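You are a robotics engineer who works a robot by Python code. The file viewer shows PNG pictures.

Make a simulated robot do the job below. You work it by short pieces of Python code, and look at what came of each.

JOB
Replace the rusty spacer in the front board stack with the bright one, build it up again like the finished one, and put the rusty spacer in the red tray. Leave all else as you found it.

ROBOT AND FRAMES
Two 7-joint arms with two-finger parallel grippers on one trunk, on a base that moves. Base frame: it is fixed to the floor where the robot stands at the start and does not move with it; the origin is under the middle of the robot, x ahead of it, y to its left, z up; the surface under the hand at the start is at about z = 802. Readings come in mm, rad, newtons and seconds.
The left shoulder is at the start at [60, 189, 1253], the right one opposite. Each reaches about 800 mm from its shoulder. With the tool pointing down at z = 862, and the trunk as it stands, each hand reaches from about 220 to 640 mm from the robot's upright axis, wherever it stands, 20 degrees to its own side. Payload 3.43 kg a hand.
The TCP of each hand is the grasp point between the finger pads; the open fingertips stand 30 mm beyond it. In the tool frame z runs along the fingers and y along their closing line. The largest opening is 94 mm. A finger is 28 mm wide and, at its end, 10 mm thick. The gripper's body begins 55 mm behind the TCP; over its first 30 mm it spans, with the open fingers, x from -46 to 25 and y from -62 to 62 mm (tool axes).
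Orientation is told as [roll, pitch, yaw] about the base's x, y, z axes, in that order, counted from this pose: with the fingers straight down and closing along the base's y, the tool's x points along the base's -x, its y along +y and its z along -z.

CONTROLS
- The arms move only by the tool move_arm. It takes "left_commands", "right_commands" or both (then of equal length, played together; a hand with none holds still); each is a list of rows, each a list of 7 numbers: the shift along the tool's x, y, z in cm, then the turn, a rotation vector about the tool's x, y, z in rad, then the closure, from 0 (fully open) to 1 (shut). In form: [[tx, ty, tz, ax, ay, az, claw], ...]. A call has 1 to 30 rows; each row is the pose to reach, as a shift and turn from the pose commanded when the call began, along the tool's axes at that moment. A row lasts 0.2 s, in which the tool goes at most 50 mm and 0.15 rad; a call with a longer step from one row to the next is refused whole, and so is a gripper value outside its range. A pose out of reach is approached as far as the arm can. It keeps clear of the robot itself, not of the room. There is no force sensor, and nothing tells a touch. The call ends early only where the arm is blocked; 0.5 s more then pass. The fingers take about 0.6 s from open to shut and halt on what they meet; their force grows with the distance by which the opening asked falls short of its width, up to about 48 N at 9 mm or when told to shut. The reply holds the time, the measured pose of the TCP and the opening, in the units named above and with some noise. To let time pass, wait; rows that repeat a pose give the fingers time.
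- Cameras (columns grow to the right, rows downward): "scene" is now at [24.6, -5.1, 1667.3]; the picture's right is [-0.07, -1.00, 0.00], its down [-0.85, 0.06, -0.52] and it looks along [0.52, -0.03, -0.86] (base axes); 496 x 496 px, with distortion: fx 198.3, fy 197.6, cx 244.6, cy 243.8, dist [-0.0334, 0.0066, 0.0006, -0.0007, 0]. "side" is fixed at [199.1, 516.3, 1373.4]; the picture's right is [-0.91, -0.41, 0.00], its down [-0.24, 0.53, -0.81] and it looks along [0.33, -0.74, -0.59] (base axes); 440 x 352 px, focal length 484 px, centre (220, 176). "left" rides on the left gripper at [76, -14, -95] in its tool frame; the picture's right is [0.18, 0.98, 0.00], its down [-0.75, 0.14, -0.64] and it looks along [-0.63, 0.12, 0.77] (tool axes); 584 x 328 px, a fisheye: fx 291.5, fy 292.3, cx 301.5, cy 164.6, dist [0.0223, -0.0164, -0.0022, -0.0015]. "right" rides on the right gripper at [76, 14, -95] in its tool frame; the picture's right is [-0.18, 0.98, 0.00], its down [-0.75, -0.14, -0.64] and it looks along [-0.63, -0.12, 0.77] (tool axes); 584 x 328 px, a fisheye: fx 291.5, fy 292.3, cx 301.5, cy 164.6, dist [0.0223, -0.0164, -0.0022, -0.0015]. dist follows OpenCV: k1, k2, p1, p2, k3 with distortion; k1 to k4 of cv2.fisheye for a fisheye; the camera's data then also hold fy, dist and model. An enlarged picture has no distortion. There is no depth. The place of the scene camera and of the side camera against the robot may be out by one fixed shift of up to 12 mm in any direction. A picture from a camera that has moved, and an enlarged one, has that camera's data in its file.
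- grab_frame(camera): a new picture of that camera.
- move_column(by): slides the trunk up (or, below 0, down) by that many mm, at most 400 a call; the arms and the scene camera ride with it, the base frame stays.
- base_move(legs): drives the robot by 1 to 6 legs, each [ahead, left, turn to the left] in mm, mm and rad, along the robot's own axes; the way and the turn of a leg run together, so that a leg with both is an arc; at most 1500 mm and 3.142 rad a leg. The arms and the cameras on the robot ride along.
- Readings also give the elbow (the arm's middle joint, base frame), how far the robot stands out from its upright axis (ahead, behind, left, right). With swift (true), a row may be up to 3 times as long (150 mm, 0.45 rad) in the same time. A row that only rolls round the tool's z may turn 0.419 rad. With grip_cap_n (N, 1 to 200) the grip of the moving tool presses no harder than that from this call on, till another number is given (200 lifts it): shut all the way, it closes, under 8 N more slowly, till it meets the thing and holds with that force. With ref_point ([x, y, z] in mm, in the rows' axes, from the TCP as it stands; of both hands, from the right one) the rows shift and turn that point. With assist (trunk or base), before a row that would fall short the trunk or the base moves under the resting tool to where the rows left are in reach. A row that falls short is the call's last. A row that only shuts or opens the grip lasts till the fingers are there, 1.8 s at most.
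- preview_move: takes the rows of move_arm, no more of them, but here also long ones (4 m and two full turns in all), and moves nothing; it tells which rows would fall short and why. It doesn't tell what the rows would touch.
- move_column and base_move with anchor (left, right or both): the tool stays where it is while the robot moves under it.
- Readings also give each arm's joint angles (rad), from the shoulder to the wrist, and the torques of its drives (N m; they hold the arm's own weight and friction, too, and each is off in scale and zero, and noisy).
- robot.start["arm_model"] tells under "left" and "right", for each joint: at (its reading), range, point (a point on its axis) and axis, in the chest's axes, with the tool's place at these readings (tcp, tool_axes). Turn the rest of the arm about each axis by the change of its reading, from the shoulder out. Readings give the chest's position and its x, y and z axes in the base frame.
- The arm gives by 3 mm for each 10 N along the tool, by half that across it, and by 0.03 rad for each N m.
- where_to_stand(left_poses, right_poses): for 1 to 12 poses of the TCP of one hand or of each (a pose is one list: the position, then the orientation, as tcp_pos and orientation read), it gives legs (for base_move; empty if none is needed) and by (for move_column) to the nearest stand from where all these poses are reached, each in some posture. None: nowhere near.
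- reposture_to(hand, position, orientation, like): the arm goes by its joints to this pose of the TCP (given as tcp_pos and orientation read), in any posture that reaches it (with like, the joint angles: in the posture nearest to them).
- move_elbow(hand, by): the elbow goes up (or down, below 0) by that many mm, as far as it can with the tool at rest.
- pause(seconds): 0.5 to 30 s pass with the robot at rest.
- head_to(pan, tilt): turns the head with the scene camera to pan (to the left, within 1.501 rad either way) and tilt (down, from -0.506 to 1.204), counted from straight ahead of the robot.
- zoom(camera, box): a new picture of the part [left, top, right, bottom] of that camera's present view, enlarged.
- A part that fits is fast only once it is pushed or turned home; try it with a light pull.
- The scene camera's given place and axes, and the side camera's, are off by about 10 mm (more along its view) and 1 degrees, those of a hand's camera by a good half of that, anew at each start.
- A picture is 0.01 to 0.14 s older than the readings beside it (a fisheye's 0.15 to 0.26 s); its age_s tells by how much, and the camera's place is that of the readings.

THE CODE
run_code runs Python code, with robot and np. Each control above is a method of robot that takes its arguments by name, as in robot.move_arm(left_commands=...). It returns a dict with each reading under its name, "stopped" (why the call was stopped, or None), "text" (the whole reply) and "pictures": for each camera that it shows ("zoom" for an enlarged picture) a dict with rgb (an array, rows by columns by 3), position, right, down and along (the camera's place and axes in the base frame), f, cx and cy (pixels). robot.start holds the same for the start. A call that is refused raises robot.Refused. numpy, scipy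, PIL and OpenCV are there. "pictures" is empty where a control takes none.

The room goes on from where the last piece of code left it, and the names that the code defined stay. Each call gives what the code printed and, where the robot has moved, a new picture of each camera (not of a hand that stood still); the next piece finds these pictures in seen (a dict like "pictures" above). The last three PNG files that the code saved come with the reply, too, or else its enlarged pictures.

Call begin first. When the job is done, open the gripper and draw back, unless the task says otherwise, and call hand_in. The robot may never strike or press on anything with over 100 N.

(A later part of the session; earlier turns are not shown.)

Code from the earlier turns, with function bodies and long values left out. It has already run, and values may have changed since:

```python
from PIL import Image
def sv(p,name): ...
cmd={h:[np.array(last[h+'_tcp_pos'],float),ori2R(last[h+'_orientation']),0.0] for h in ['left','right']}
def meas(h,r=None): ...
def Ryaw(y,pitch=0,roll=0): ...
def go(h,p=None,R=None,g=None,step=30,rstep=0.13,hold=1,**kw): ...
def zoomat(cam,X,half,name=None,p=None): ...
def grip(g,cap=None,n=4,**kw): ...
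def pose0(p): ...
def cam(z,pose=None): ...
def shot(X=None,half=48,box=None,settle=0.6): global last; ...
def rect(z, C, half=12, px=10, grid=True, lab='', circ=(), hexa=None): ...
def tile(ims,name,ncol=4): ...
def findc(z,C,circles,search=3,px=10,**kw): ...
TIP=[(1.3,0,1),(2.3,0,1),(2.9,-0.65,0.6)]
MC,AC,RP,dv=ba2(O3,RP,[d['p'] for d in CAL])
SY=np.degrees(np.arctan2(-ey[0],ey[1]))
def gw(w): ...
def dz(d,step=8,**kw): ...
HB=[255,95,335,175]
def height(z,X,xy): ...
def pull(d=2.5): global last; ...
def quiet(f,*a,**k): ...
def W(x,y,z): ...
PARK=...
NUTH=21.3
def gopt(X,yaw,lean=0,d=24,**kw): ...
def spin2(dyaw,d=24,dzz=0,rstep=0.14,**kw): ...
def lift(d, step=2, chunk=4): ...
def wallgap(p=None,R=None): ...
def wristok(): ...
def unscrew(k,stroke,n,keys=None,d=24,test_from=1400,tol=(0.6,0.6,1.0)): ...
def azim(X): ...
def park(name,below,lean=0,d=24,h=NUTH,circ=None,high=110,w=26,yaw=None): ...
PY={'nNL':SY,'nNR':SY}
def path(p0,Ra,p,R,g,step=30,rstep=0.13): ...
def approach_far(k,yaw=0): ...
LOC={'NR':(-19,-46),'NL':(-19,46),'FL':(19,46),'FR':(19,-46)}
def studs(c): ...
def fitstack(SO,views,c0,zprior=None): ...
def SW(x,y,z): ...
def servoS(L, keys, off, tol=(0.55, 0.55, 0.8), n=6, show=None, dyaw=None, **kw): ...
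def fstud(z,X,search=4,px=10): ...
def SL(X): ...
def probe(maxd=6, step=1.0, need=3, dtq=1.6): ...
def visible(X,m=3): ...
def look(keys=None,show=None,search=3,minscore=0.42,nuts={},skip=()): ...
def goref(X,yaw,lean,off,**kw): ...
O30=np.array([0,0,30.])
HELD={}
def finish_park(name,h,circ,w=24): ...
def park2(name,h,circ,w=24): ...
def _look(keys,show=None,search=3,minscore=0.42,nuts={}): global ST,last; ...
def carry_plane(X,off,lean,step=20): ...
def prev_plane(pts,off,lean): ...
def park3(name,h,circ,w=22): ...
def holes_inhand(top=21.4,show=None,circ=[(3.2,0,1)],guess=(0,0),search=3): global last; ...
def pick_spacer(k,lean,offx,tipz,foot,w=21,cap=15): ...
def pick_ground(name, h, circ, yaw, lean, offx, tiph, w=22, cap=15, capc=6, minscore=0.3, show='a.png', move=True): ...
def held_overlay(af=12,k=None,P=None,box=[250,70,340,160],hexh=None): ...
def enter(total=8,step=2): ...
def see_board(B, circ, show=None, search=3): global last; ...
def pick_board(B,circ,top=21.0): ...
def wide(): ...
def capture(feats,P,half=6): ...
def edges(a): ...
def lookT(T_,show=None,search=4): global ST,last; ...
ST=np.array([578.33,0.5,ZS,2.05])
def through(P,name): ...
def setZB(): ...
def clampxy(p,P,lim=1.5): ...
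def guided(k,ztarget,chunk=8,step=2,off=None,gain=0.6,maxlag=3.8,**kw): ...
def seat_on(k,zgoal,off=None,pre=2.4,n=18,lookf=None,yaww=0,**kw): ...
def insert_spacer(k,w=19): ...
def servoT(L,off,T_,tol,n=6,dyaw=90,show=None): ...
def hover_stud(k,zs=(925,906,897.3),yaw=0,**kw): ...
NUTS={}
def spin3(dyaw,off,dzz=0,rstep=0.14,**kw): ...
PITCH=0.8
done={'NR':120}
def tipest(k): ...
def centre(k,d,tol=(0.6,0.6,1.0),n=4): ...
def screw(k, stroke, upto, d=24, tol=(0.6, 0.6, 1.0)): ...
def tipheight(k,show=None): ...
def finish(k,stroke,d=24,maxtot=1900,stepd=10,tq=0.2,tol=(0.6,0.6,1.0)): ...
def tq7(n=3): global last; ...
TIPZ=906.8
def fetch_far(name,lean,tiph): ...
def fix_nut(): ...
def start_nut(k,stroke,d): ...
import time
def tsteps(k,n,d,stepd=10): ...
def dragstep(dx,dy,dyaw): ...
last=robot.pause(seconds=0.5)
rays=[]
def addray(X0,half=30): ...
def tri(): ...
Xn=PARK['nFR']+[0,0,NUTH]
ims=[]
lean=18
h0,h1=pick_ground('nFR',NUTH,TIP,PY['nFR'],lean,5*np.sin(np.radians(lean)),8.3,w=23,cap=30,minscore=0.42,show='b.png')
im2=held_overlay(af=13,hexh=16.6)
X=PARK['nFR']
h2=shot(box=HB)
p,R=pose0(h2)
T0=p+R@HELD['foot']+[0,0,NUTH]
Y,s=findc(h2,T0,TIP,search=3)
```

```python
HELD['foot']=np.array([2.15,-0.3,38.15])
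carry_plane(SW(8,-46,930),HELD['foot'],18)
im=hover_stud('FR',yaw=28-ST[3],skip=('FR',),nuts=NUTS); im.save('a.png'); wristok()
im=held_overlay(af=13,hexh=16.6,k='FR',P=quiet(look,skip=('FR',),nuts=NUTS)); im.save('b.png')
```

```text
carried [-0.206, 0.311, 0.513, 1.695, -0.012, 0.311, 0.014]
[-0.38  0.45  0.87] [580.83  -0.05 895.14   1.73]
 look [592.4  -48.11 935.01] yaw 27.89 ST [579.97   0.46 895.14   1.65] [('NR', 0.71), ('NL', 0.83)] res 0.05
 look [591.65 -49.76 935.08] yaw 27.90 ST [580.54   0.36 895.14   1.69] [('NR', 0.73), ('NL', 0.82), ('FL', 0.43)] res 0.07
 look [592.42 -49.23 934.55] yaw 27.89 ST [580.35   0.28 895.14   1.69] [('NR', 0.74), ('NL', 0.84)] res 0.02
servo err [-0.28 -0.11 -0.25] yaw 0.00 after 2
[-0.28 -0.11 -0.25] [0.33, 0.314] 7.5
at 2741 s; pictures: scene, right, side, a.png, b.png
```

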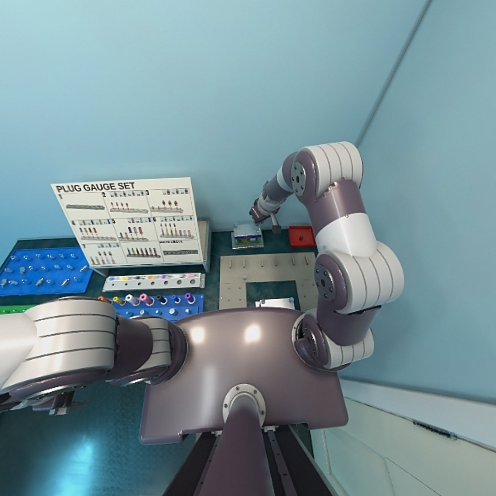

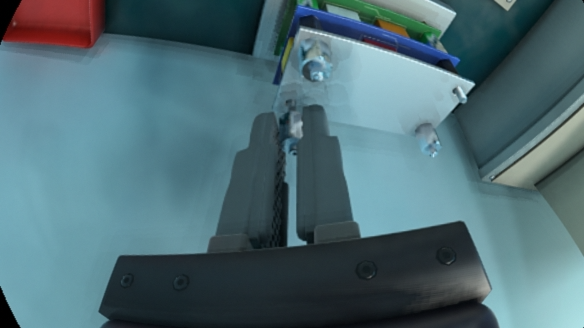

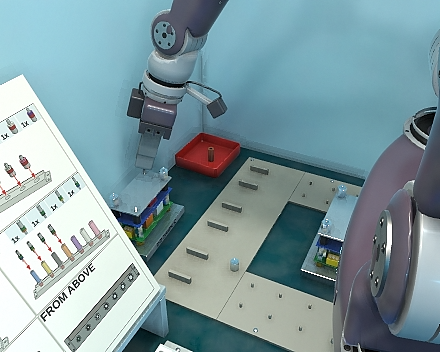

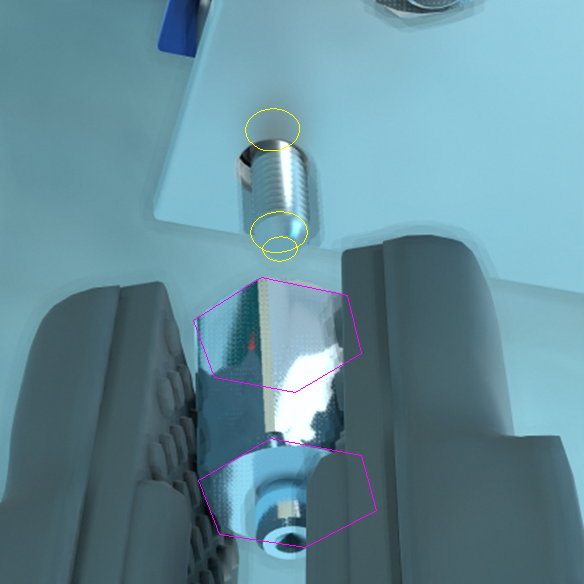

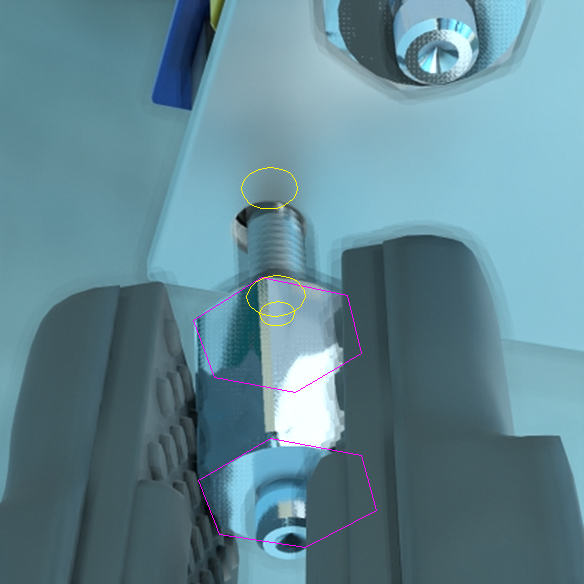

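```python
k='FR'; a,b=LOC[k]; kw=dict(skip=(k,),nuts=NUTS)
ok=seat_on(k,890.5,n=10,**kw); print(ok)
def tipchk(k,zexp=910.2):
    P=look(skip=(k,),nuts=NUTS); z=shot(box=[255,100,325,170]); z['pose']=P
    X0=SW(*LOC[k],zexp); X,s=findc(z,X0,TIP,search=4); Y=height(z,X,X0); print('model foot',SL(P[0]+P[1]@HELD['foot']),'tip',SL(Y),s); return P,Y
if ok: probe(7)
P,Y=tipchk(k); print(cmd['right'][0],last['right_tcp_pos'],last['right_joint torques'])
z=shot(SW(a,b,900),half=60); sv(z,'a.png')
```

```text
seat_on FAILED [((0.3, 0.1, 897.5), 0.7), ((0.4, 0.9, 895.4), 0.3), ((-0.3, -0.3, 894.9), 1.3), ((-0.1, -0.5, 893.9), 1.4), ((-0.1, -0.7, 893.7), 2.2), ((0.1, 0.0, 893.4), 2.1), 'wiggle', ((-0.8, 0.9, 893.7), 2.7), 'wiggle', ((-0.6, -1.5, 893.9), 2.5), 'wiggle', ((-0.8, -0.5, 893.7), 2.3), 'wiggle', ((-0.8, -0.5, 893.8), 2.5), 'wiggle']
False
 look [591.91 -48.68 930.6 ] yaw 27.94 ST [580.65   0.51 895.14   1.68] [('NR', 0.73), ('NL', 0.82)] res 0.00
model foot [ 18.6  -45.58 893.62] tip [ 19.06 -46.18 911.51] 0.36702347328564466
[593.48 -48.18 927.86] [592.1, -48.1, 929.3] [-1.3, -11.8, -6.73, -3.2, -0.15, -0.16, 0.01]
at 2763 s; pictures: scene, right, side, a.png
```

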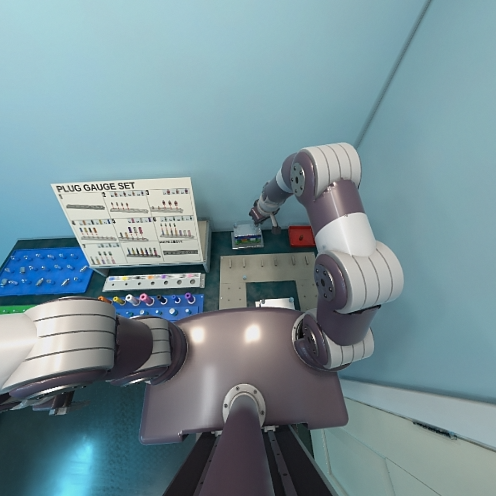

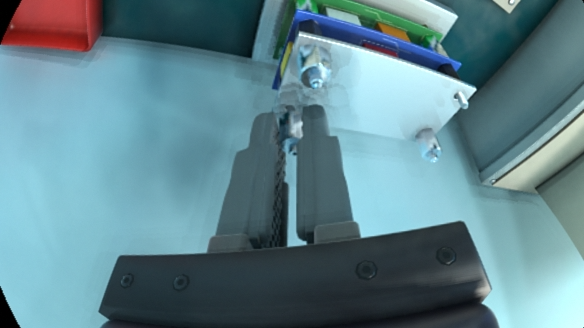

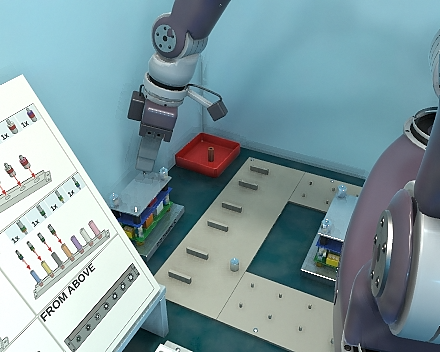

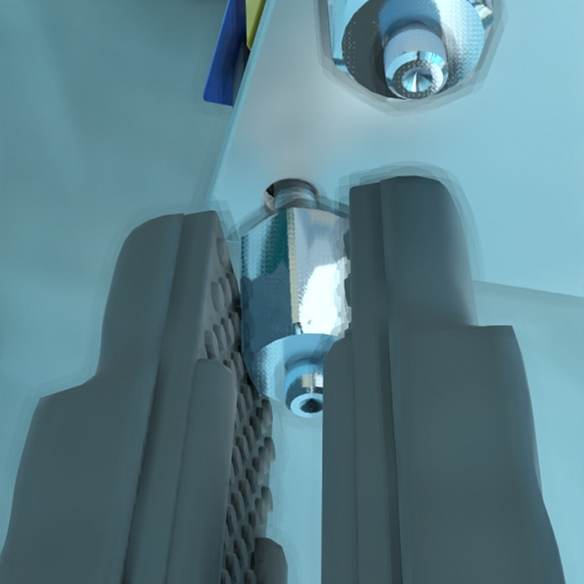

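```python
dz(5,step=1.5,verbose=False)
d,s,im=fix_nut()
p,R=meas('right'); tip=HELD['foot']+R.T@[0,0,NUTH]+d; u=(tip-MC)/np.linalg.norm(tip-MC); uw=R@u; print(u,uw)
f_old=HELD['foot'].copy(); HELD['foot']=f_old+d+u*(1.45/uw[2]); print(HELD['foot'])
P,e=servoS((a,b,897.2),None,HELD['foot'],tol=(0.5,0.5,0.9),n=5,**kw); setZB()
im=held_overlay(af=13,hexh=16.6,k='FR',P=P); im.save('b.png')
ok=seat_on(k,890.5,n=8,**kw); print(ok)
z=shot(SW(a,b,900),half=60); sv(z,'a.png')
```

```text
tip offset in hand [ 0.14 -0.01 -0.05] 0.56
[-0.6  -0.13  0.79] [ 0.77  0.27 -0.57]
[ 3.79  0.01 36.1 ]
 look [591.95 -48.42 933.22] yaw 27.92 ST [580.55   0.74 895.14   1.73] [('NR', 0.75), ('NL', 0.82)] res 0.02
 look [593.78 -48.67 933.15] yaw 27.90 ST [580.69   0.52 895.14   1.67] [('NR', 0.73), ('NL', 0.84)] res 0.03
 look [595.05 -48.01 932.71] yaw 27.89 ST [580.57   0.59 895.14   1.71] [('NR', 0.74), ('NL', 0.85)] res 0.02
 look [594.3  -48.97 933.12] yaw 27.83 ST [580.46  -0.14 895.14   1.68] [('NR', 0.74), ('NL', 0.85)] res 0.02
servo err [ 0.05 -0.02 -0.36] yaw 0.00 after 3
 seat_on [((0.1, 0.1, 897.5), 0.5), ((0.5, 0.1, 896.3), 0.8), ((-0.1, -0.1, 895.7), 1.8), ((0.3, -0.3, 894.0), 0.8), ((-0.0, -0.6, 891.6), -0.0), ((0.0, 0.2, 888.6), -1.4)]
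True
at 2779 s; pictures: scene, right, side, b.png, a.png
```

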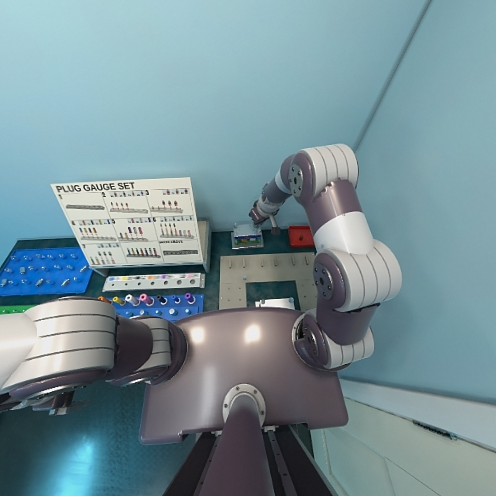

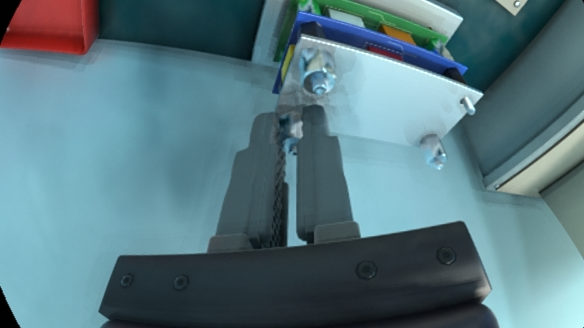

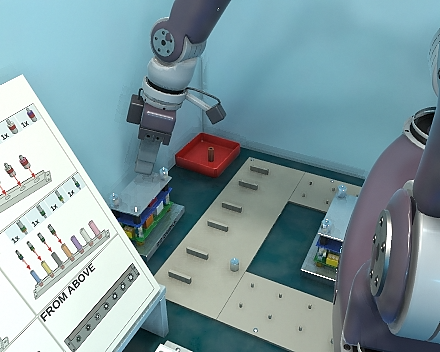

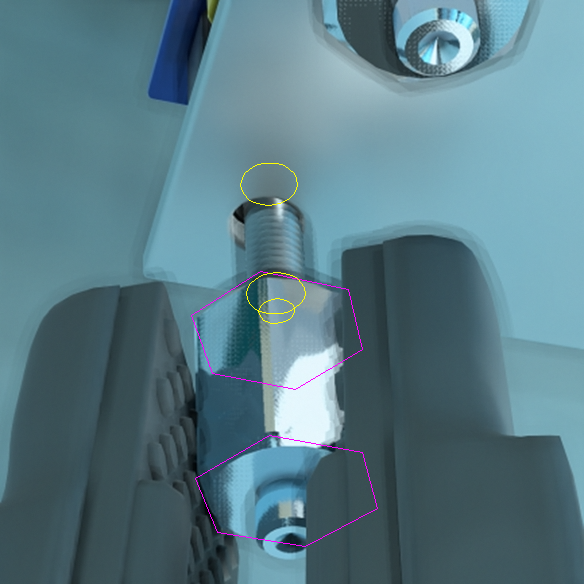

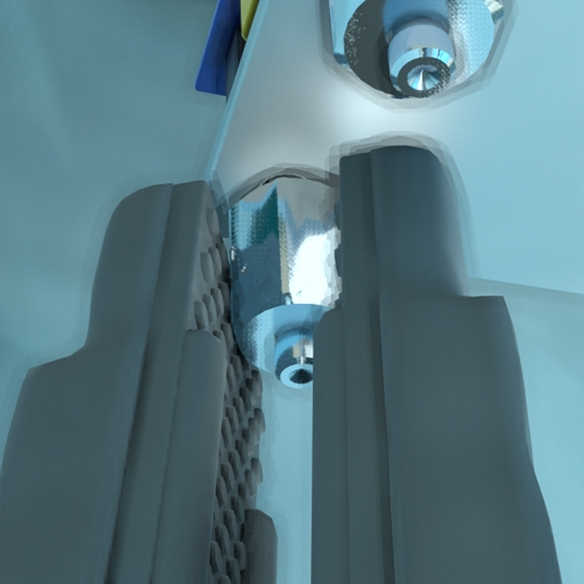

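```python
assert probe(7)
P,Y=tipchk(k)
pm=np.array(last['right_tcp_pos'])
p=cmd['right'][0].copy(); p[:2]=(p[:2]+P[0][:2])/2; p[2]=max(p[2],P[0][2]-2.0); go('right',p,verbose=False,step=1.5)
off=P[1].T@(SW(a,b,898)-P[0]); print('axis in hand',off)
assert abs(Y[2]-910.2)<0.8
spin3(-60,off,-PITCH*60/360); done[k]=60; print(last['right_tcp_pos'],last['right_gripper_width'],last['right_joint torques'],last['right_joint angles'],wallgap())
dz(2.0,step=1,verbose=False); free=pull(2.5); dz(-2.5,step=1.5,verbose=False)
z=shot(SW(a,b,900),half=60); sv(z,'a.png')
```

```text
probe True [(925.1, 923.7, -14.05), (924.1, 923.7, -13.51), (923.1, 923.7, -12.88), (922.1, 923.7, -11.78)]
 look [593.47 -48.66 924.16] yaw 27.84 ST [579.72   0.08 895.14   1.42] [('NR', 0.69), ('NL', 0.8)] res 0.02
model foot [ 19.13 -45.8  888.61] tip [ 18.94 -45.8  910.02] 0.5186556010944126
axis in hand [ 1.14 -0.12 27.1 ]
[594.0, -41.5, 923.9] 12.1 [-1.3, -11.23, -5.95, -1.68, 0.02, 0.38, 0.06] [-0.323, 0.433, 0.653, 1.422, -0.541, 0.489, 1.34] 7.8
  pull 923.9 924.0 [-1.89 -2.51 -1.78] free? False
at 2788 s; pictures: scene, right, side, a.png
```

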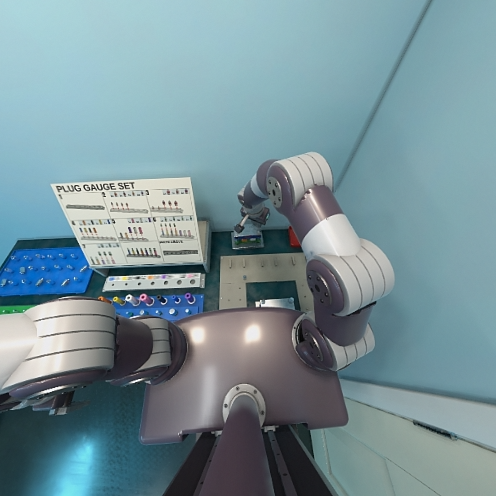

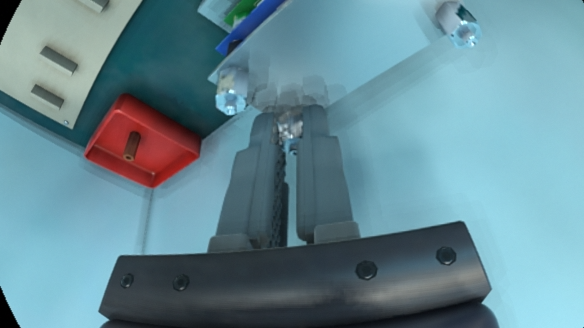

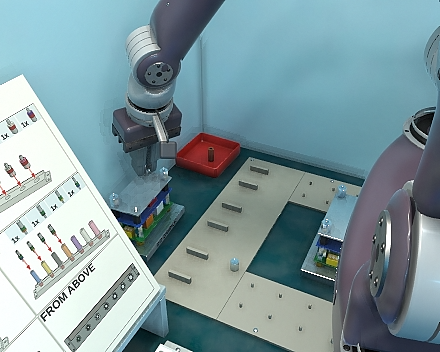

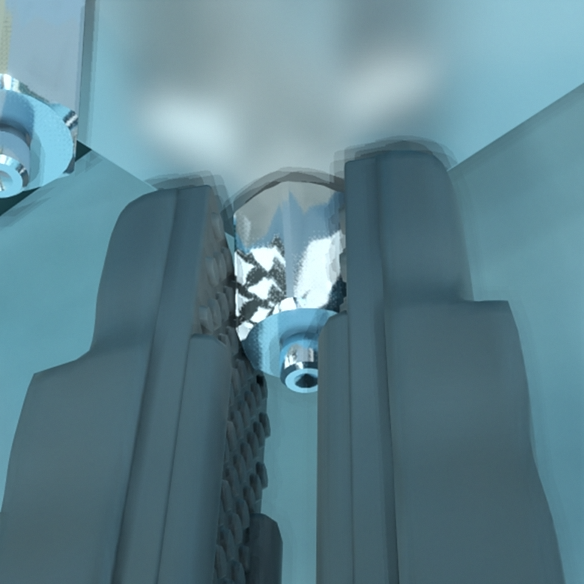

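```python
grip(gw(24),n=3,verbose=False); spin3(60,off); wristok()
t=time.time()
r=screw('FR',60,360,d=25,tol=(.7,.7,1)); print(r,done,time.time()-t)
z=shot(SW(a,b,900),half=60); sv(z,'a.png')
```

```text
120 [-0.66  0.03  0.12] 12.5 12.5 tq7 0.01 ST [580.18   0.03   1.38] [-0.559, 0.473] 5.3
180 [-0.14 -0.23 -0.52] 12.1 12.1 tq7 0.08 ST [580.47   0.17   1.22] [-0.567, 0.461] 7.1
240 [ 0.22  0.34 -0.28] 12.6 12.6 tq7 -0.01 ST [580.6    0.3    0.98] [-0.583, 0.452] 7.1
300 [ 0.4   0.45 -0.88] 12.4 12.4 tq7 0.1 ST [581.19   0.43   0.67] [-0.614, 0.433] 7.1
360 [-0.2  -0.28  0.68] 12.7 12.7 tq7 0.1 ST [581.22  -0.13   0.58] [-0.623, 0.421] 6.2
False {'NR': 1560, 'FL': 1560, 'FR': 360} 89.88580560684204
at 2834 s; pictures: scene, right, side, a.png
```

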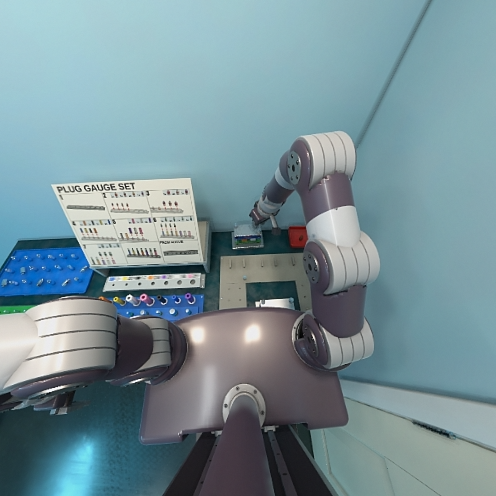

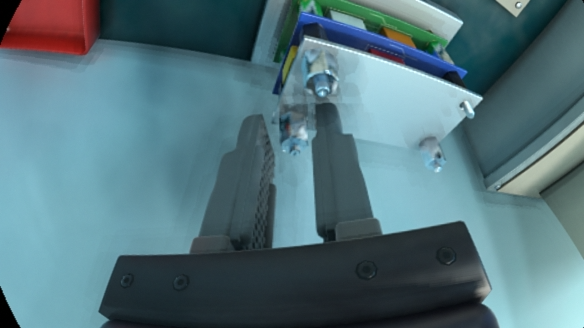

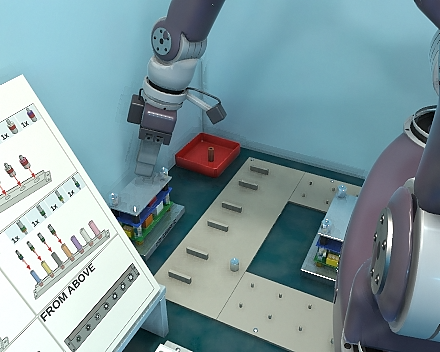

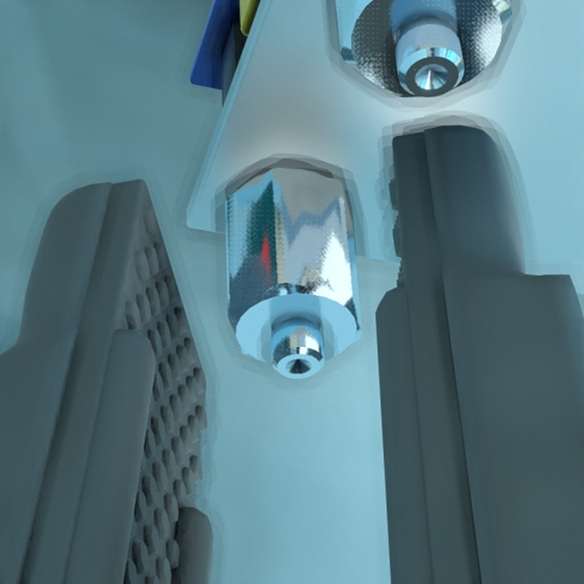

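```python
print(last['text'])
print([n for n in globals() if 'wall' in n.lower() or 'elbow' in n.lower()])
sc=seen['scene']; sd=seen['side']
def rayof(p,u,v):
    import cv2
    if 'dist' in p and p.get('model','')!='fisheye' and len(p['dist'])==5:
        K=np.array([[p['f'],0,p['cx']],[0,p.get('fy',p['f']),p['cy']],[0,0,1]]); x,y=cv2.undistortPoints(np.array([[[u,v]]],float),K,np.array(p['dist']))[0,0]
    else: x,y=(u-p['cx'])/p['f'],(v-p['cy'])/p['f']
    return np.array(p['position']),np.array(p['along'])+x*np.array(p['right'])+y*np.array(p['down'])
for (u,v) in [(430,0),(380,100),(355,150)]:
    c,d=rayof(sc,u,v); t=(630-c[0])/d[0]; print('corner',c+t*d)
for (u,v) in [(203,60),(203,130)]:
    c,d=rayof(sd,u,v); t=(628-c[0])/d[0]; print('side corner',c+t*d)
for (u,v) in [(245,148),(300,160),(340,175)]:
    c,d=rayof(sd,u,v); t=(802-c[2])/d[2]; print('table edge',c+t*d)
```

```text
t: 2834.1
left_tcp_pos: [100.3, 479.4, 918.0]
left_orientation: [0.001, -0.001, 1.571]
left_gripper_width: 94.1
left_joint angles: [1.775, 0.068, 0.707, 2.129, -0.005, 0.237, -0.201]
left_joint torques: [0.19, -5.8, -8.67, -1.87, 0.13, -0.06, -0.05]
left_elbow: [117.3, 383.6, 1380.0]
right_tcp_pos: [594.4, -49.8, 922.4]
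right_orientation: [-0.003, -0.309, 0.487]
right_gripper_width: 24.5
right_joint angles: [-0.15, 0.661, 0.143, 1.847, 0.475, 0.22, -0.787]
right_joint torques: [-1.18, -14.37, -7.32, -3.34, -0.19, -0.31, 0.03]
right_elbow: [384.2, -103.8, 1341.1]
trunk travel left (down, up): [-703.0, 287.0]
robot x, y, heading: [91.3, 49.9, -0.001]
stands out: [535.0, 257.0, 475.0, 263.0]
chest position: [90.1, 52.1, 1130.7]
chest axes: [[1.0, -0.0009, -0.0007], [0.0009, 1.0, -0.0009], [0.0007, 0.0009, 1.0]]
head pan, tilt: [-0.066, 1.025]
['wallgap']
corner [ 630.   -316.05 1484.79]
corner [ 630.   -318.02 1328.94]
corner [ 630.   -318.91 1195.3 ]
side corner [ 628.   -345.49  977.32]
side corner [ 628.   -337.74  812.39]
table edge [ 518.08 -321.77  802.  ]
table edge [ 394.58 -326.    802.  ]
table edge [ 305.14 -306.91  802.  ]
at 2834 s; pictures: none, as the robot has not moved
```

```python
t=time.time()
for up in (420,480,540,600,660):
    r=screw('FR',60,up,d=25,tol=(.7,.7,1)); print('   ',last['right_joint angles'],last['right_elbow'])
    if r: break
print(r,done,time.time()-t)
z=shot(SW(a,b,900),half=60); sv(z,'a.png')
```

```text
420 [-0.08  0.12 -0.11] 12.2 12.2 tq7 0.06 ST [581.3   -0.27   0.34] [-0.635, 0.414] 6.2
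    [-0.148, 0.684, 0.105, 1.864, 0.508, 0.22, -0.822] [382.1, -104.8, 1339.8]
480 [0.31 0.3  0.27] 12.5 12.5 tq7 -0.04 ST [581.63  -0.57  -0.07] [-0.635, 0.407] 7.4
    [-0.15, 0.695, 0.075, 1.894, 0.504, 0.208, -0.819] [384.1, -100.6, 1341.5]
540 [-0.44 -0.05  0.99] 12.5 12.5 tq7 0.04 ST [582.16  -1.88  -0.55] [-0.654, 0.414] 6.0
    [-0.147, 0.707, 0.059, 1.895, 0.539, 0.213, -0.859] [385.8, -102.8, 1343.0]
600 [ 0.09  0.27 -0.04] 12.3 12.3 tq7 0.05 ST [582.01  -1.19  -0.86] [-0.642, 0.407] 6.7
    [-0.141, 0.712, 0.045, 1.904, 0.546, 0.216, -0.871] [381.1, -106.1, 1341.4]
660 [-0.02  0.57 -0.67] 12.4 12.4 tq7 0.06 ST [582.46  -1.32  -0.91] [-0.648, 0.407] 6.7
    [-0.141, 0.723, 0.026, 1.915, 0.546, 0.215, -0.869] [384.4, -104.4, 1342.0]
False {'NR': 1560, 'FL': 1560, 'FR': 660} 95.97679686546326
at 2878 s; pictures: scene, side, a.png
```

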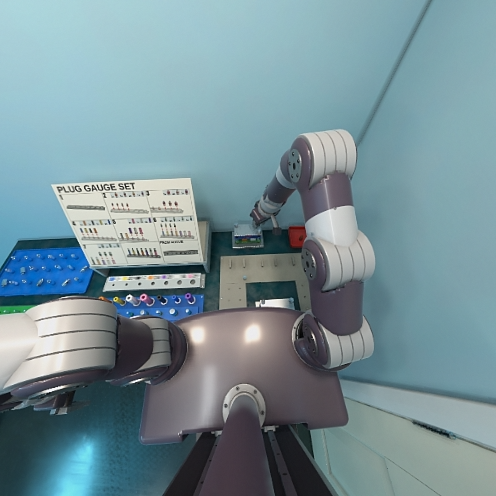

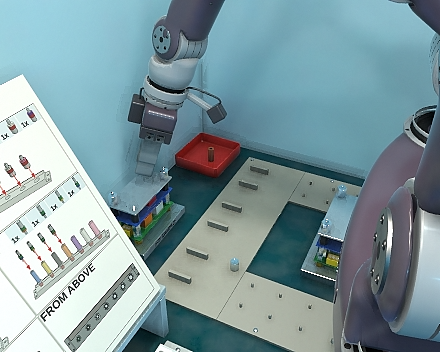

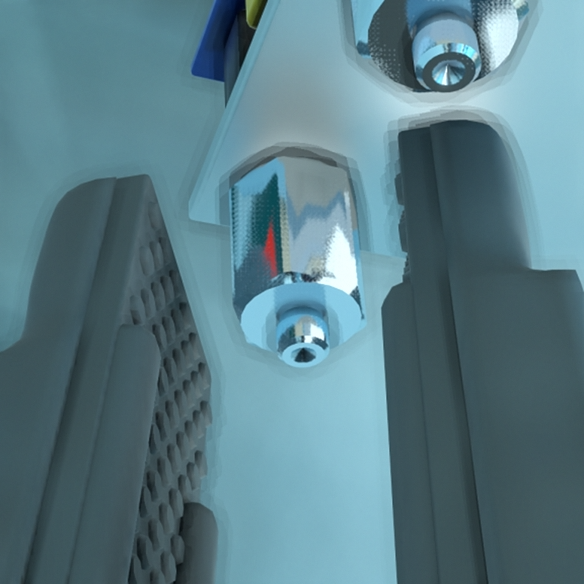

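```python
t=time.time()
r=screw('FR',60,1020,d=25,tol=(.7,.7,1)); print('   ',last['right_joint angles'],last['right_elbow'])
print(r,done,time.time()-t)
z=shot(SW(a,b,900),half=60); sv(z,'a.png')
```

```text
720 [-0.47 -0.12 -0.54] 12.3 12.3 tq7 0.04 ST [582.6   -1.48  -1.04] [-0.656, 0.403] 6.7
780 [0.21 0.38 0.56] 12.4 12.4 tq7 0.02 ST [582.75  -1.88  -1.32] [-0.648, 0.405] 6.7
840 [0.52 0.06 0.33] 12.4 12.4 tq7 0.02 ST [583.1   -2.29  -1.68] [-0.66, 0.401] 6.8
900 [0.61 0.01 0.82] 12.4 12.4 tq7 -0.06 ST [584.05  -2.52  -2.19] [-0.665, 0.398] 7.2
960 [ 0.29  0.5  -0.11] 12.1 12.1 tq7 0.08 ST [583.97  -2.51  -2.1 ] [-0.658, 0.4] 6.3
1020 [-0.37  0.58 -0.47] 12.5 12.5 tq7 0.05 ST [584.19  -2.62  -2.03] [-0.642, 0.405] 6.3
    [-0.141, 0.747, -0.024, 1.946, 0.546, 0.208, -0.871] [382.6, -103.8, 1340.9]
False {'NR': 1560, 'FL': 1560, 'FR': 1020} 107.97951292991638
at 2929 s; pictures: scene, side, a.png
```

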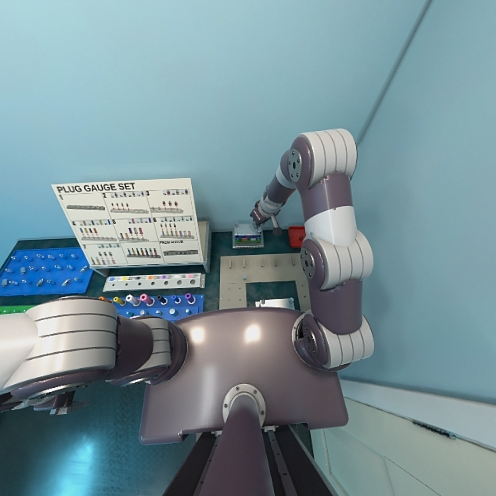

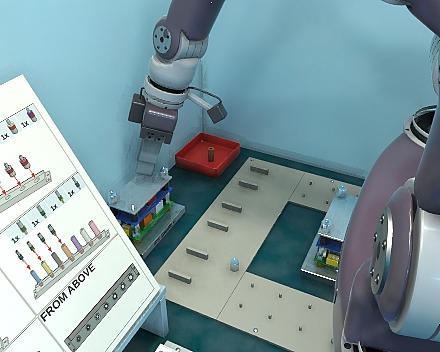

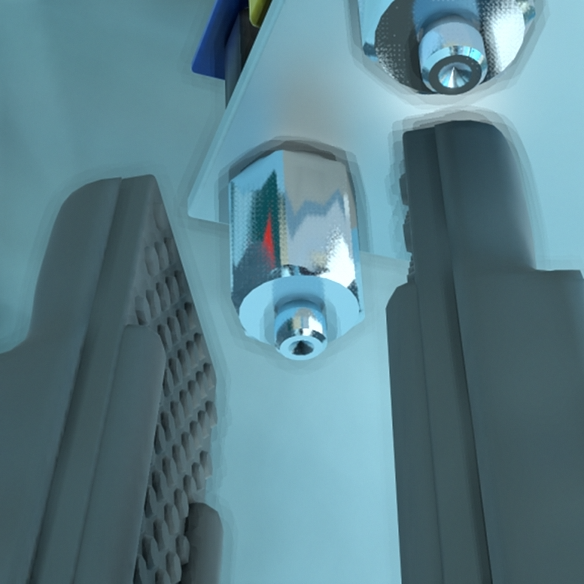

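```python
t=time.time()
r=screw('FR',60,1380,d=25,tol=(.7,.7,1)); print('   ',last['right_joint angles'],last['right_elbow'])
print(r,done,time.time()-t); tipheight('FR'); print(tipest('FR'))
z=shot(SW(a,b,900),half=60); sv(z,'a.png')
```

```text
1080 [-0.18 -0.39  0.88] 12.4 12.4 tq7 -0.01 ST [583.9   -2.82  -2.4 ] [-0.656, 0.4] 6.3
1140 [ 0.44 -0.16  0.67] 12.3 12.3 tq7 0.01 ST [584.05  -2.92  -2.42] [-0.665, 0.394] 6.4
1200 [-0.13  0.04  0.57] 12.2 12.2 tq7 0.03 ST [583.84  -3.57  -2.81] [-0.66, 0.391] 5.7
1260 [ 0.29 -0.    0.68] 12.1 12.1 tq7 0.01 ST [584.03  -3.6   -2.97] [-0.654, 0.4] 5.7
1320 [ 0.3  -0.15  0.11] 12.5 12.5 tq7 -0.02 ST [584.23  -3.89  -3.09] [-0.681, 0.387] 6.7
1380 [ 0.66 -0.14  0.42] 12.5 12.5 tq7 0.05 ST [584.66  -4.13  -3.19] [-0.658, 0.393] 5.8
    [-0.133, 0.759, -0.04, 1.953, 0.557, 0.206, -0.888] [385.9, -107.8, 1341.6]
False {'NR': 1560, 'FL': 1560, 'FR': 1380} 108.24301791191101
 look [594.5  -55.8  921.79] yaw 28.00 ST [584.57  -4.11 895.14  -3.43] [('NR', 0.64), ('NL', 0.66)] res 0.02
FR tip z 906.92 side [-0.08  0.23] 0.62
907.0666666666666
at 2981 s; pictures: scene, right, side, a.png
```

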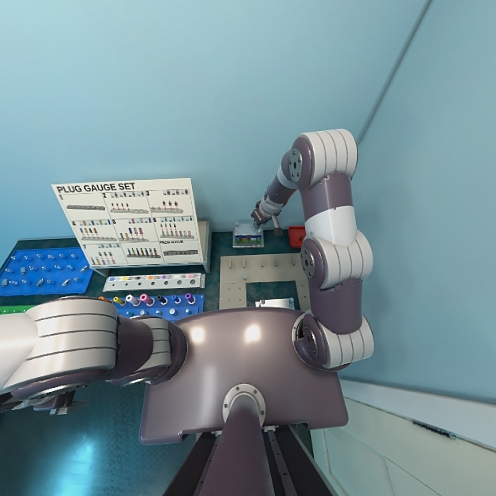

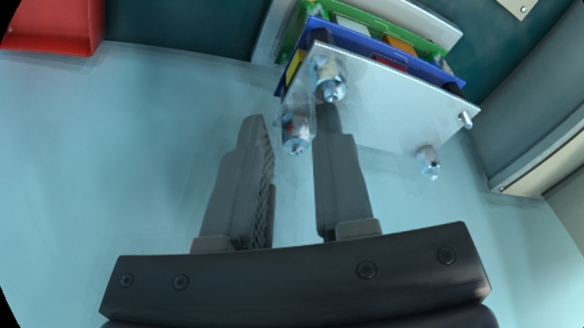

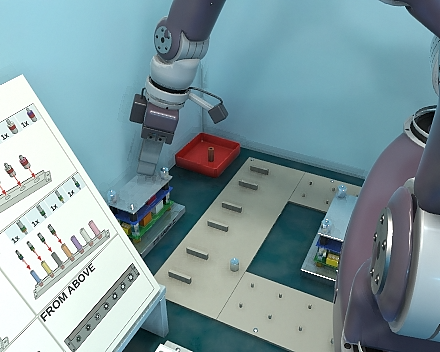

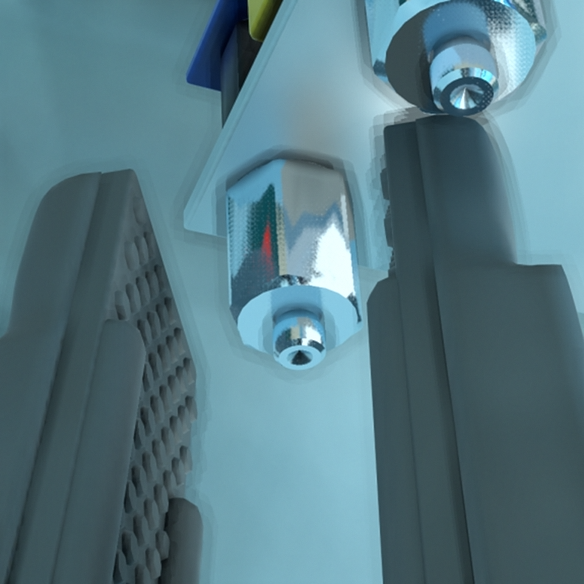

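```python
r=finish('FR',60,d=25,tq=0.36,maxtot=1560,tol=(.7,.7,1)); print(r,done,ST,wallgap())
z=shot(SW(a,b,900),half=60); sv(z,'a.png')
```

```text
[ 0.34 -0.56  0.44] 12.2 [(1390, 12.2, 0.11, 0.2), (1400, 12.2, 0.08, 0.4), (1410, 12.2, 0.02, -0.1), (1420, 12.2, 0.0, 0.2), (1430, 12.2, -0.05, 0.3), (1440, 12.2, 0.14, 0.4)]
[ 0.51  0.25 -0.52] 12.3 [(1450, 12.3, 0.02, 0.2), (1460, 12.3, 0.11, 0.3), (1470, 12.3, 0.11, 0.3), (1480, 12.3, 0.1, 0.4), (1490, 12.3, 0.2, 0.2), (1500, 12.3, 0.16, 0.5)]
[-0.47  0.49  0.  ] 12.4 [(1510, 12.4, 0.12, 0.4), (1520, 12.4, 0.06, 0.2), (1530, 12.4, 0.17, 0.5), (1540, 12.4, 0.25, 0.6), (1550, 12.4, 0.18, 0.5), (1560, 12.4, 0.24, 0.6)]
None {'NR': 1560, 'FL': 1560, 'FR': 1560} [585.25  -4.14 895.14  -3.7 ] 6.0
at 3015 s; pictures: scene, side, a.png
```

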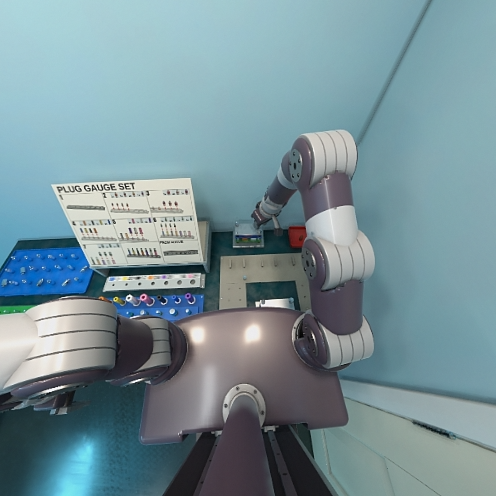

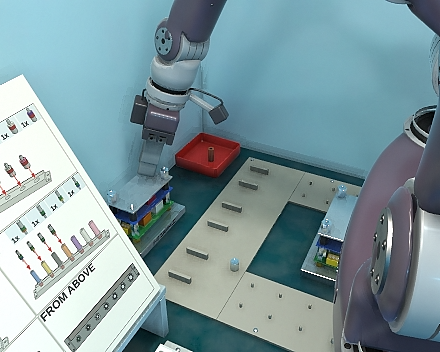

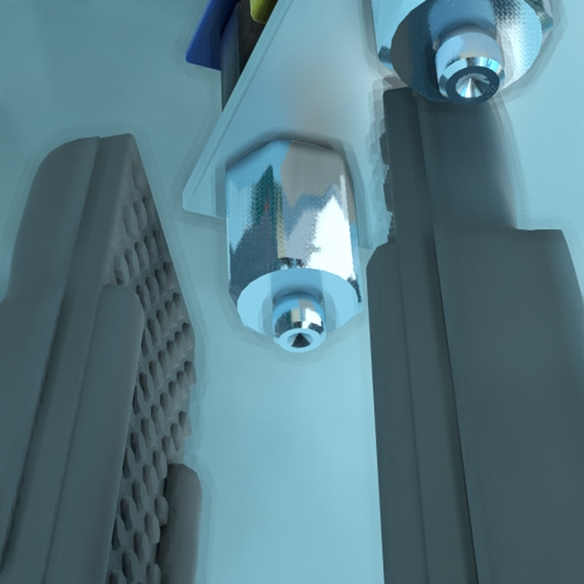

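```python
r=finish('FR',60,d=25,tq=0.38,maxtot=1620,tol=(.7,.7,1)); print(r,done,ST,wallgap())
z=shot(SW(a,b,900),half=60); sv(z,'a.png')
```

```text
[ 0.05 -0.24  0.08] 12.5 [(1570, 12.6, 0.17, 0.1), (1580, 12.6, 0.28, 0.5), (1590, 12.6, 0.19, 0.4), (1600, 12.6, 0.27, 0.3), (1610, 12.6, 0.33, 0.7), (1620, 12.8, 0.21, 0.8)]
resistance at 1620
60 {'NR': 1560, 'FL': 1560, 'FR': 1620} [585.43  -4.87 895.14  -3.72] 5.4
at 3025 s; pictures: scene, right, side, a.png
```

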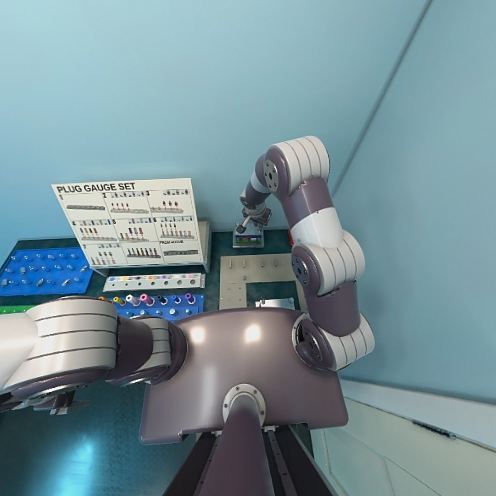

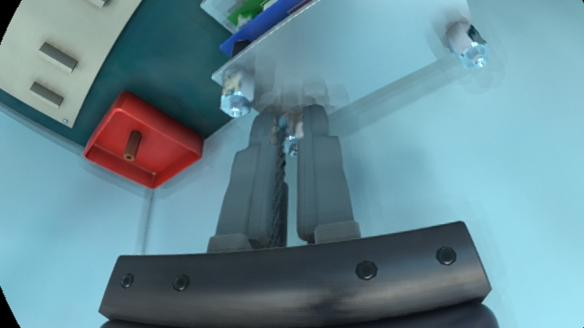

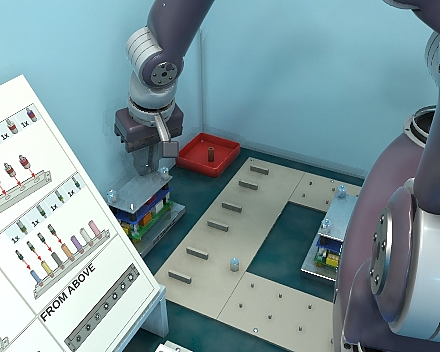

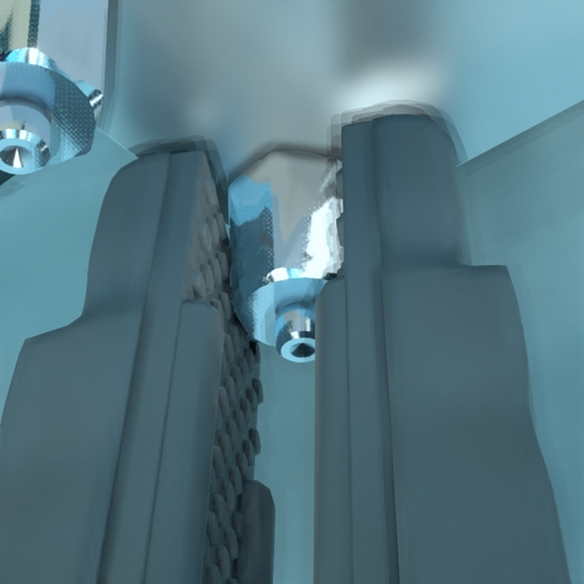

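```python
grip(gw(24),n=3,verbose=False); spin2(60,25); wristok()
NUTS['FR']=TIPZ; tipheight('FR')
dz(35,step=10,verbose=False)
gopt([545,-20,945],0,0,30,verbose=False); print(last['right_joint angles'])
print(SY, PARK['nNL'], PY['nNL'])
gopt(PARK['nNL']+[0,0,140],SY,0,30,verbose=False); print(last['right_joint angles'])
rays=[]; ims=[]; Xn=PARK['nNL']+[0,0,NUTH]
ims.append(addray(Xn))
gopt(PARK['nNL']+[0,0,70],SY,0,30,verbose=False); ims.append(addray(Xn))
gopt(PARK['nNL']+[0,0,34],SY,0,30,verbose=False,step=12); ims.append(addray(Xn))
print(tri()); tile(ims,'a.png'); print(last['right_joint angles'])
```

```text
look [593.93 -54.01 919.54] yaw 28.12 ST [585.3   -4.52 895.14  -3.85] [('NR', 0.63), ('NL', 0.67)] res 0.01
FR tip z 906.68 side [-0.04  0.12] 0.63
[-0.283, 0.672, -0.096, 1.887, 0.005, 0.679, 0.272]
-1.951616807526327 [400.94  25.03 804.3 ] -1.951616807526327
[-0.572, 0.377, 0.03, 2.307, 0.003, 0.431, 0.6]
[402.65  24.97 825.6 ] 0.7600283323898541 [ 0.33 -0.07 -0.94]
[402.93  24.72 825.6 ] 0.7780130001863581 [ 0.43 -0.09 -0.9 ]
[402.33  24.44 825.6 ] 0.7212409047248569 [ 0.51 -0.12 -0.85]
(array([402.87,  24.65, 825.11]), [0.28, 0.27, 0.37])
[-0.569, 0.648, 0.187, 2.208, 0.019, 0.103, 0.583]
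at 3040 s; pictures: scene, right, side, a.png
```

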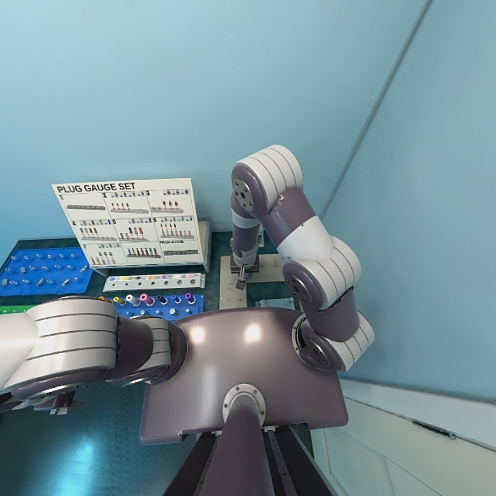

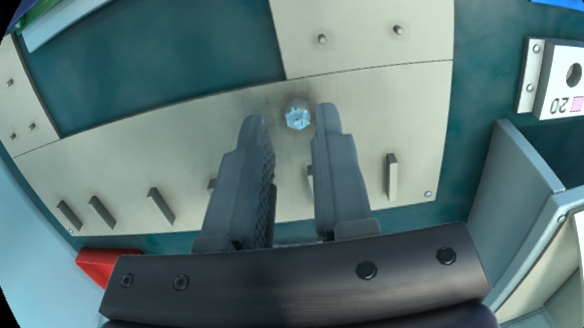

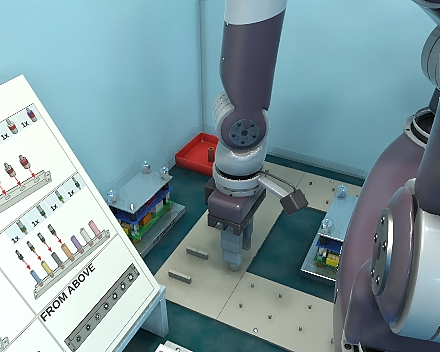

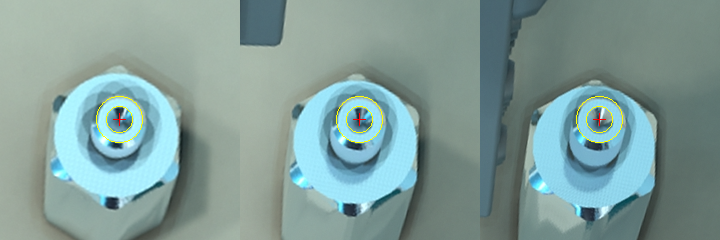

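```python
PARK['nNL'][:2]=[402.6,24.6]
h0,h1=pick_ground('nNL',NUTH,TIP,PY['nNL'],0,0,6,w=23,cap=30,minscore=0.42,show='b.png')
HELD.update(af=13,hexh=16.6); print(last['right_joint angles'],last['right_gripper_width'])
lift(8,step=2); dz(125,step=20,verbose=False); print(last['right_joint angles'])
d,s,im=fix_nut(); im2=held_overlay(af=13,hexh=16.6); im2.save('a.png')
```

```text
at [402.41  24.96 804.3 ] err [0.09 0.07 0.38] 1
 at [403.51  24.66 804.3 ] err [0.02 0.34 0.07] 2
right at [403.2  23.6 838.9] ypr [-1.95  0.17 -0.23] err [-3.07 -2.9  -1.71] rerr [-3.9   3.13  0.07] w 12.2
foot in hand [-0.03  0.   35.93]
[-0.565, 0.738, 0.209, 2.15, 0.014, 0.047, 0.585] 12.2
[-0.569, 0.375, 0.061, 2.265, 0.0, 0.445, 0.6]
tip offset in hand [-0.39 -0.23 -0.  ] 0.57
at 3058 s; pictures: scene, right, side, b.png, a.png
```

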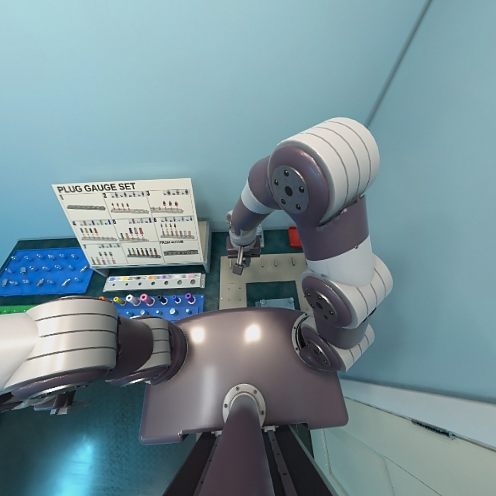

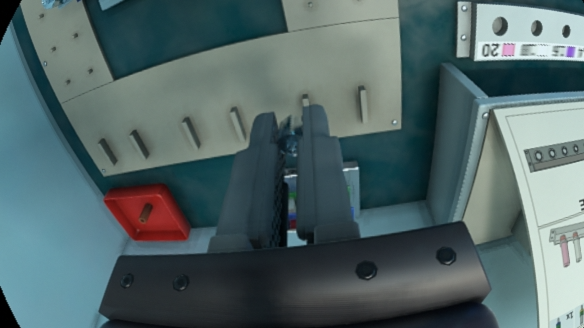

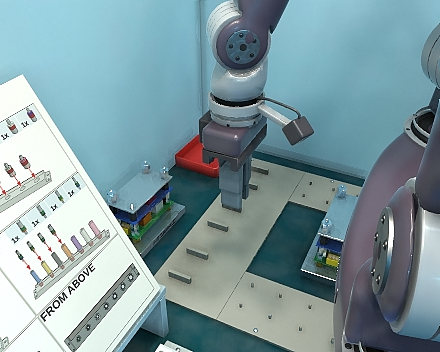

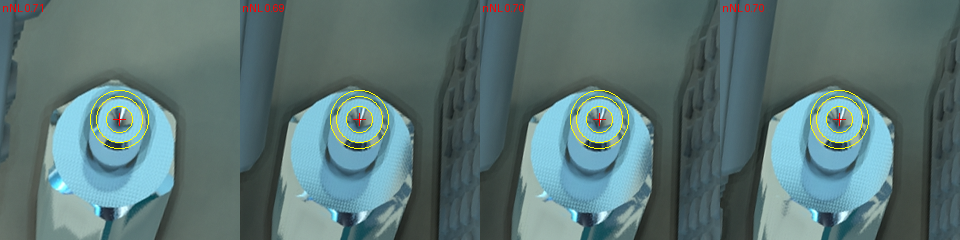

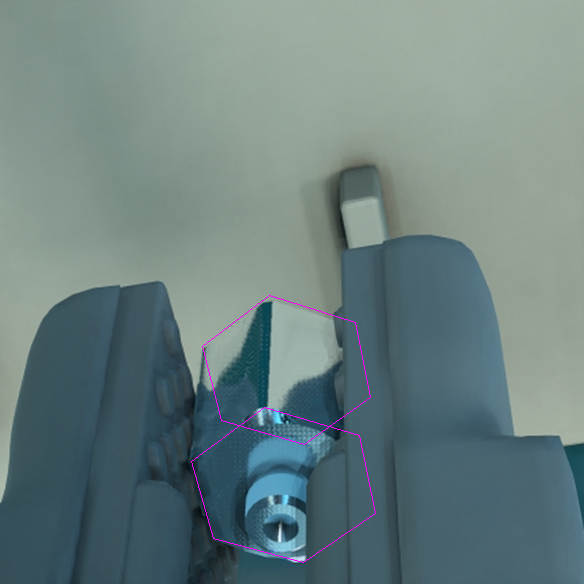

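```python
HELD['foot']=HELD['foot']+d*np.array([0.7,0.7,0]); print(HELD['foot'])
k='NL'; a,b=LOC[k]; kw=dict(skip=(k,),nuts=NUTS)
print([ (y,float(wallgap(SW(a,b,897.2)-Ryaw(y,0)@[0,0,24],Ryaw(y,0)))) for y in range(-20,111,10)])
goref(SW(a-30,b,937),0,0,HELD['foot'],verbose=False)
goref(SW(a-10,b,932),95,0,HELD['foot'],verbose=False); print(last['right_joint angles'],wallgap())
im=hover_stud('NL',yaw=95-ST[3],**kw); im.save('a.png'); wristok()
im=held_overlay(af=13,hexh=16.6,k='NL',P=quiet(look,**kw)); im.save('b.png')
```

```text
[-0.3  -0.16 35.93]
[(-20, 19.1), (-10, 20.5), (0, 22.1), (10, 19.8), (20, 18.9), (30, 19.6), (40, 16.0), (50, 13.1), (60, 12.0), (70, 12.5), (80, 14.7), (90, 16.9), (100, 13.6), (110, 12.1)]
[-0.412, 0.726, -0.007, 1.681, 0.005, 0.744, -1.248] 25.2
[-0.56  0.16  0.13] [585.31  -4.26 895.14  -3.84]
 look [569.71  42.03 933.01] yaw 94.90 ST [585.24  -4.52 895.14  -3.85] [('FL', 0.56)] res 0.01
servo err [-0.35  0.24  0.22] yaw 0.00 after 0
[-0.35  0.24  0.22] [0.005, 0.703] 13.2
at 3071 s; pictures: scene, right, side, a.png, b.png
```

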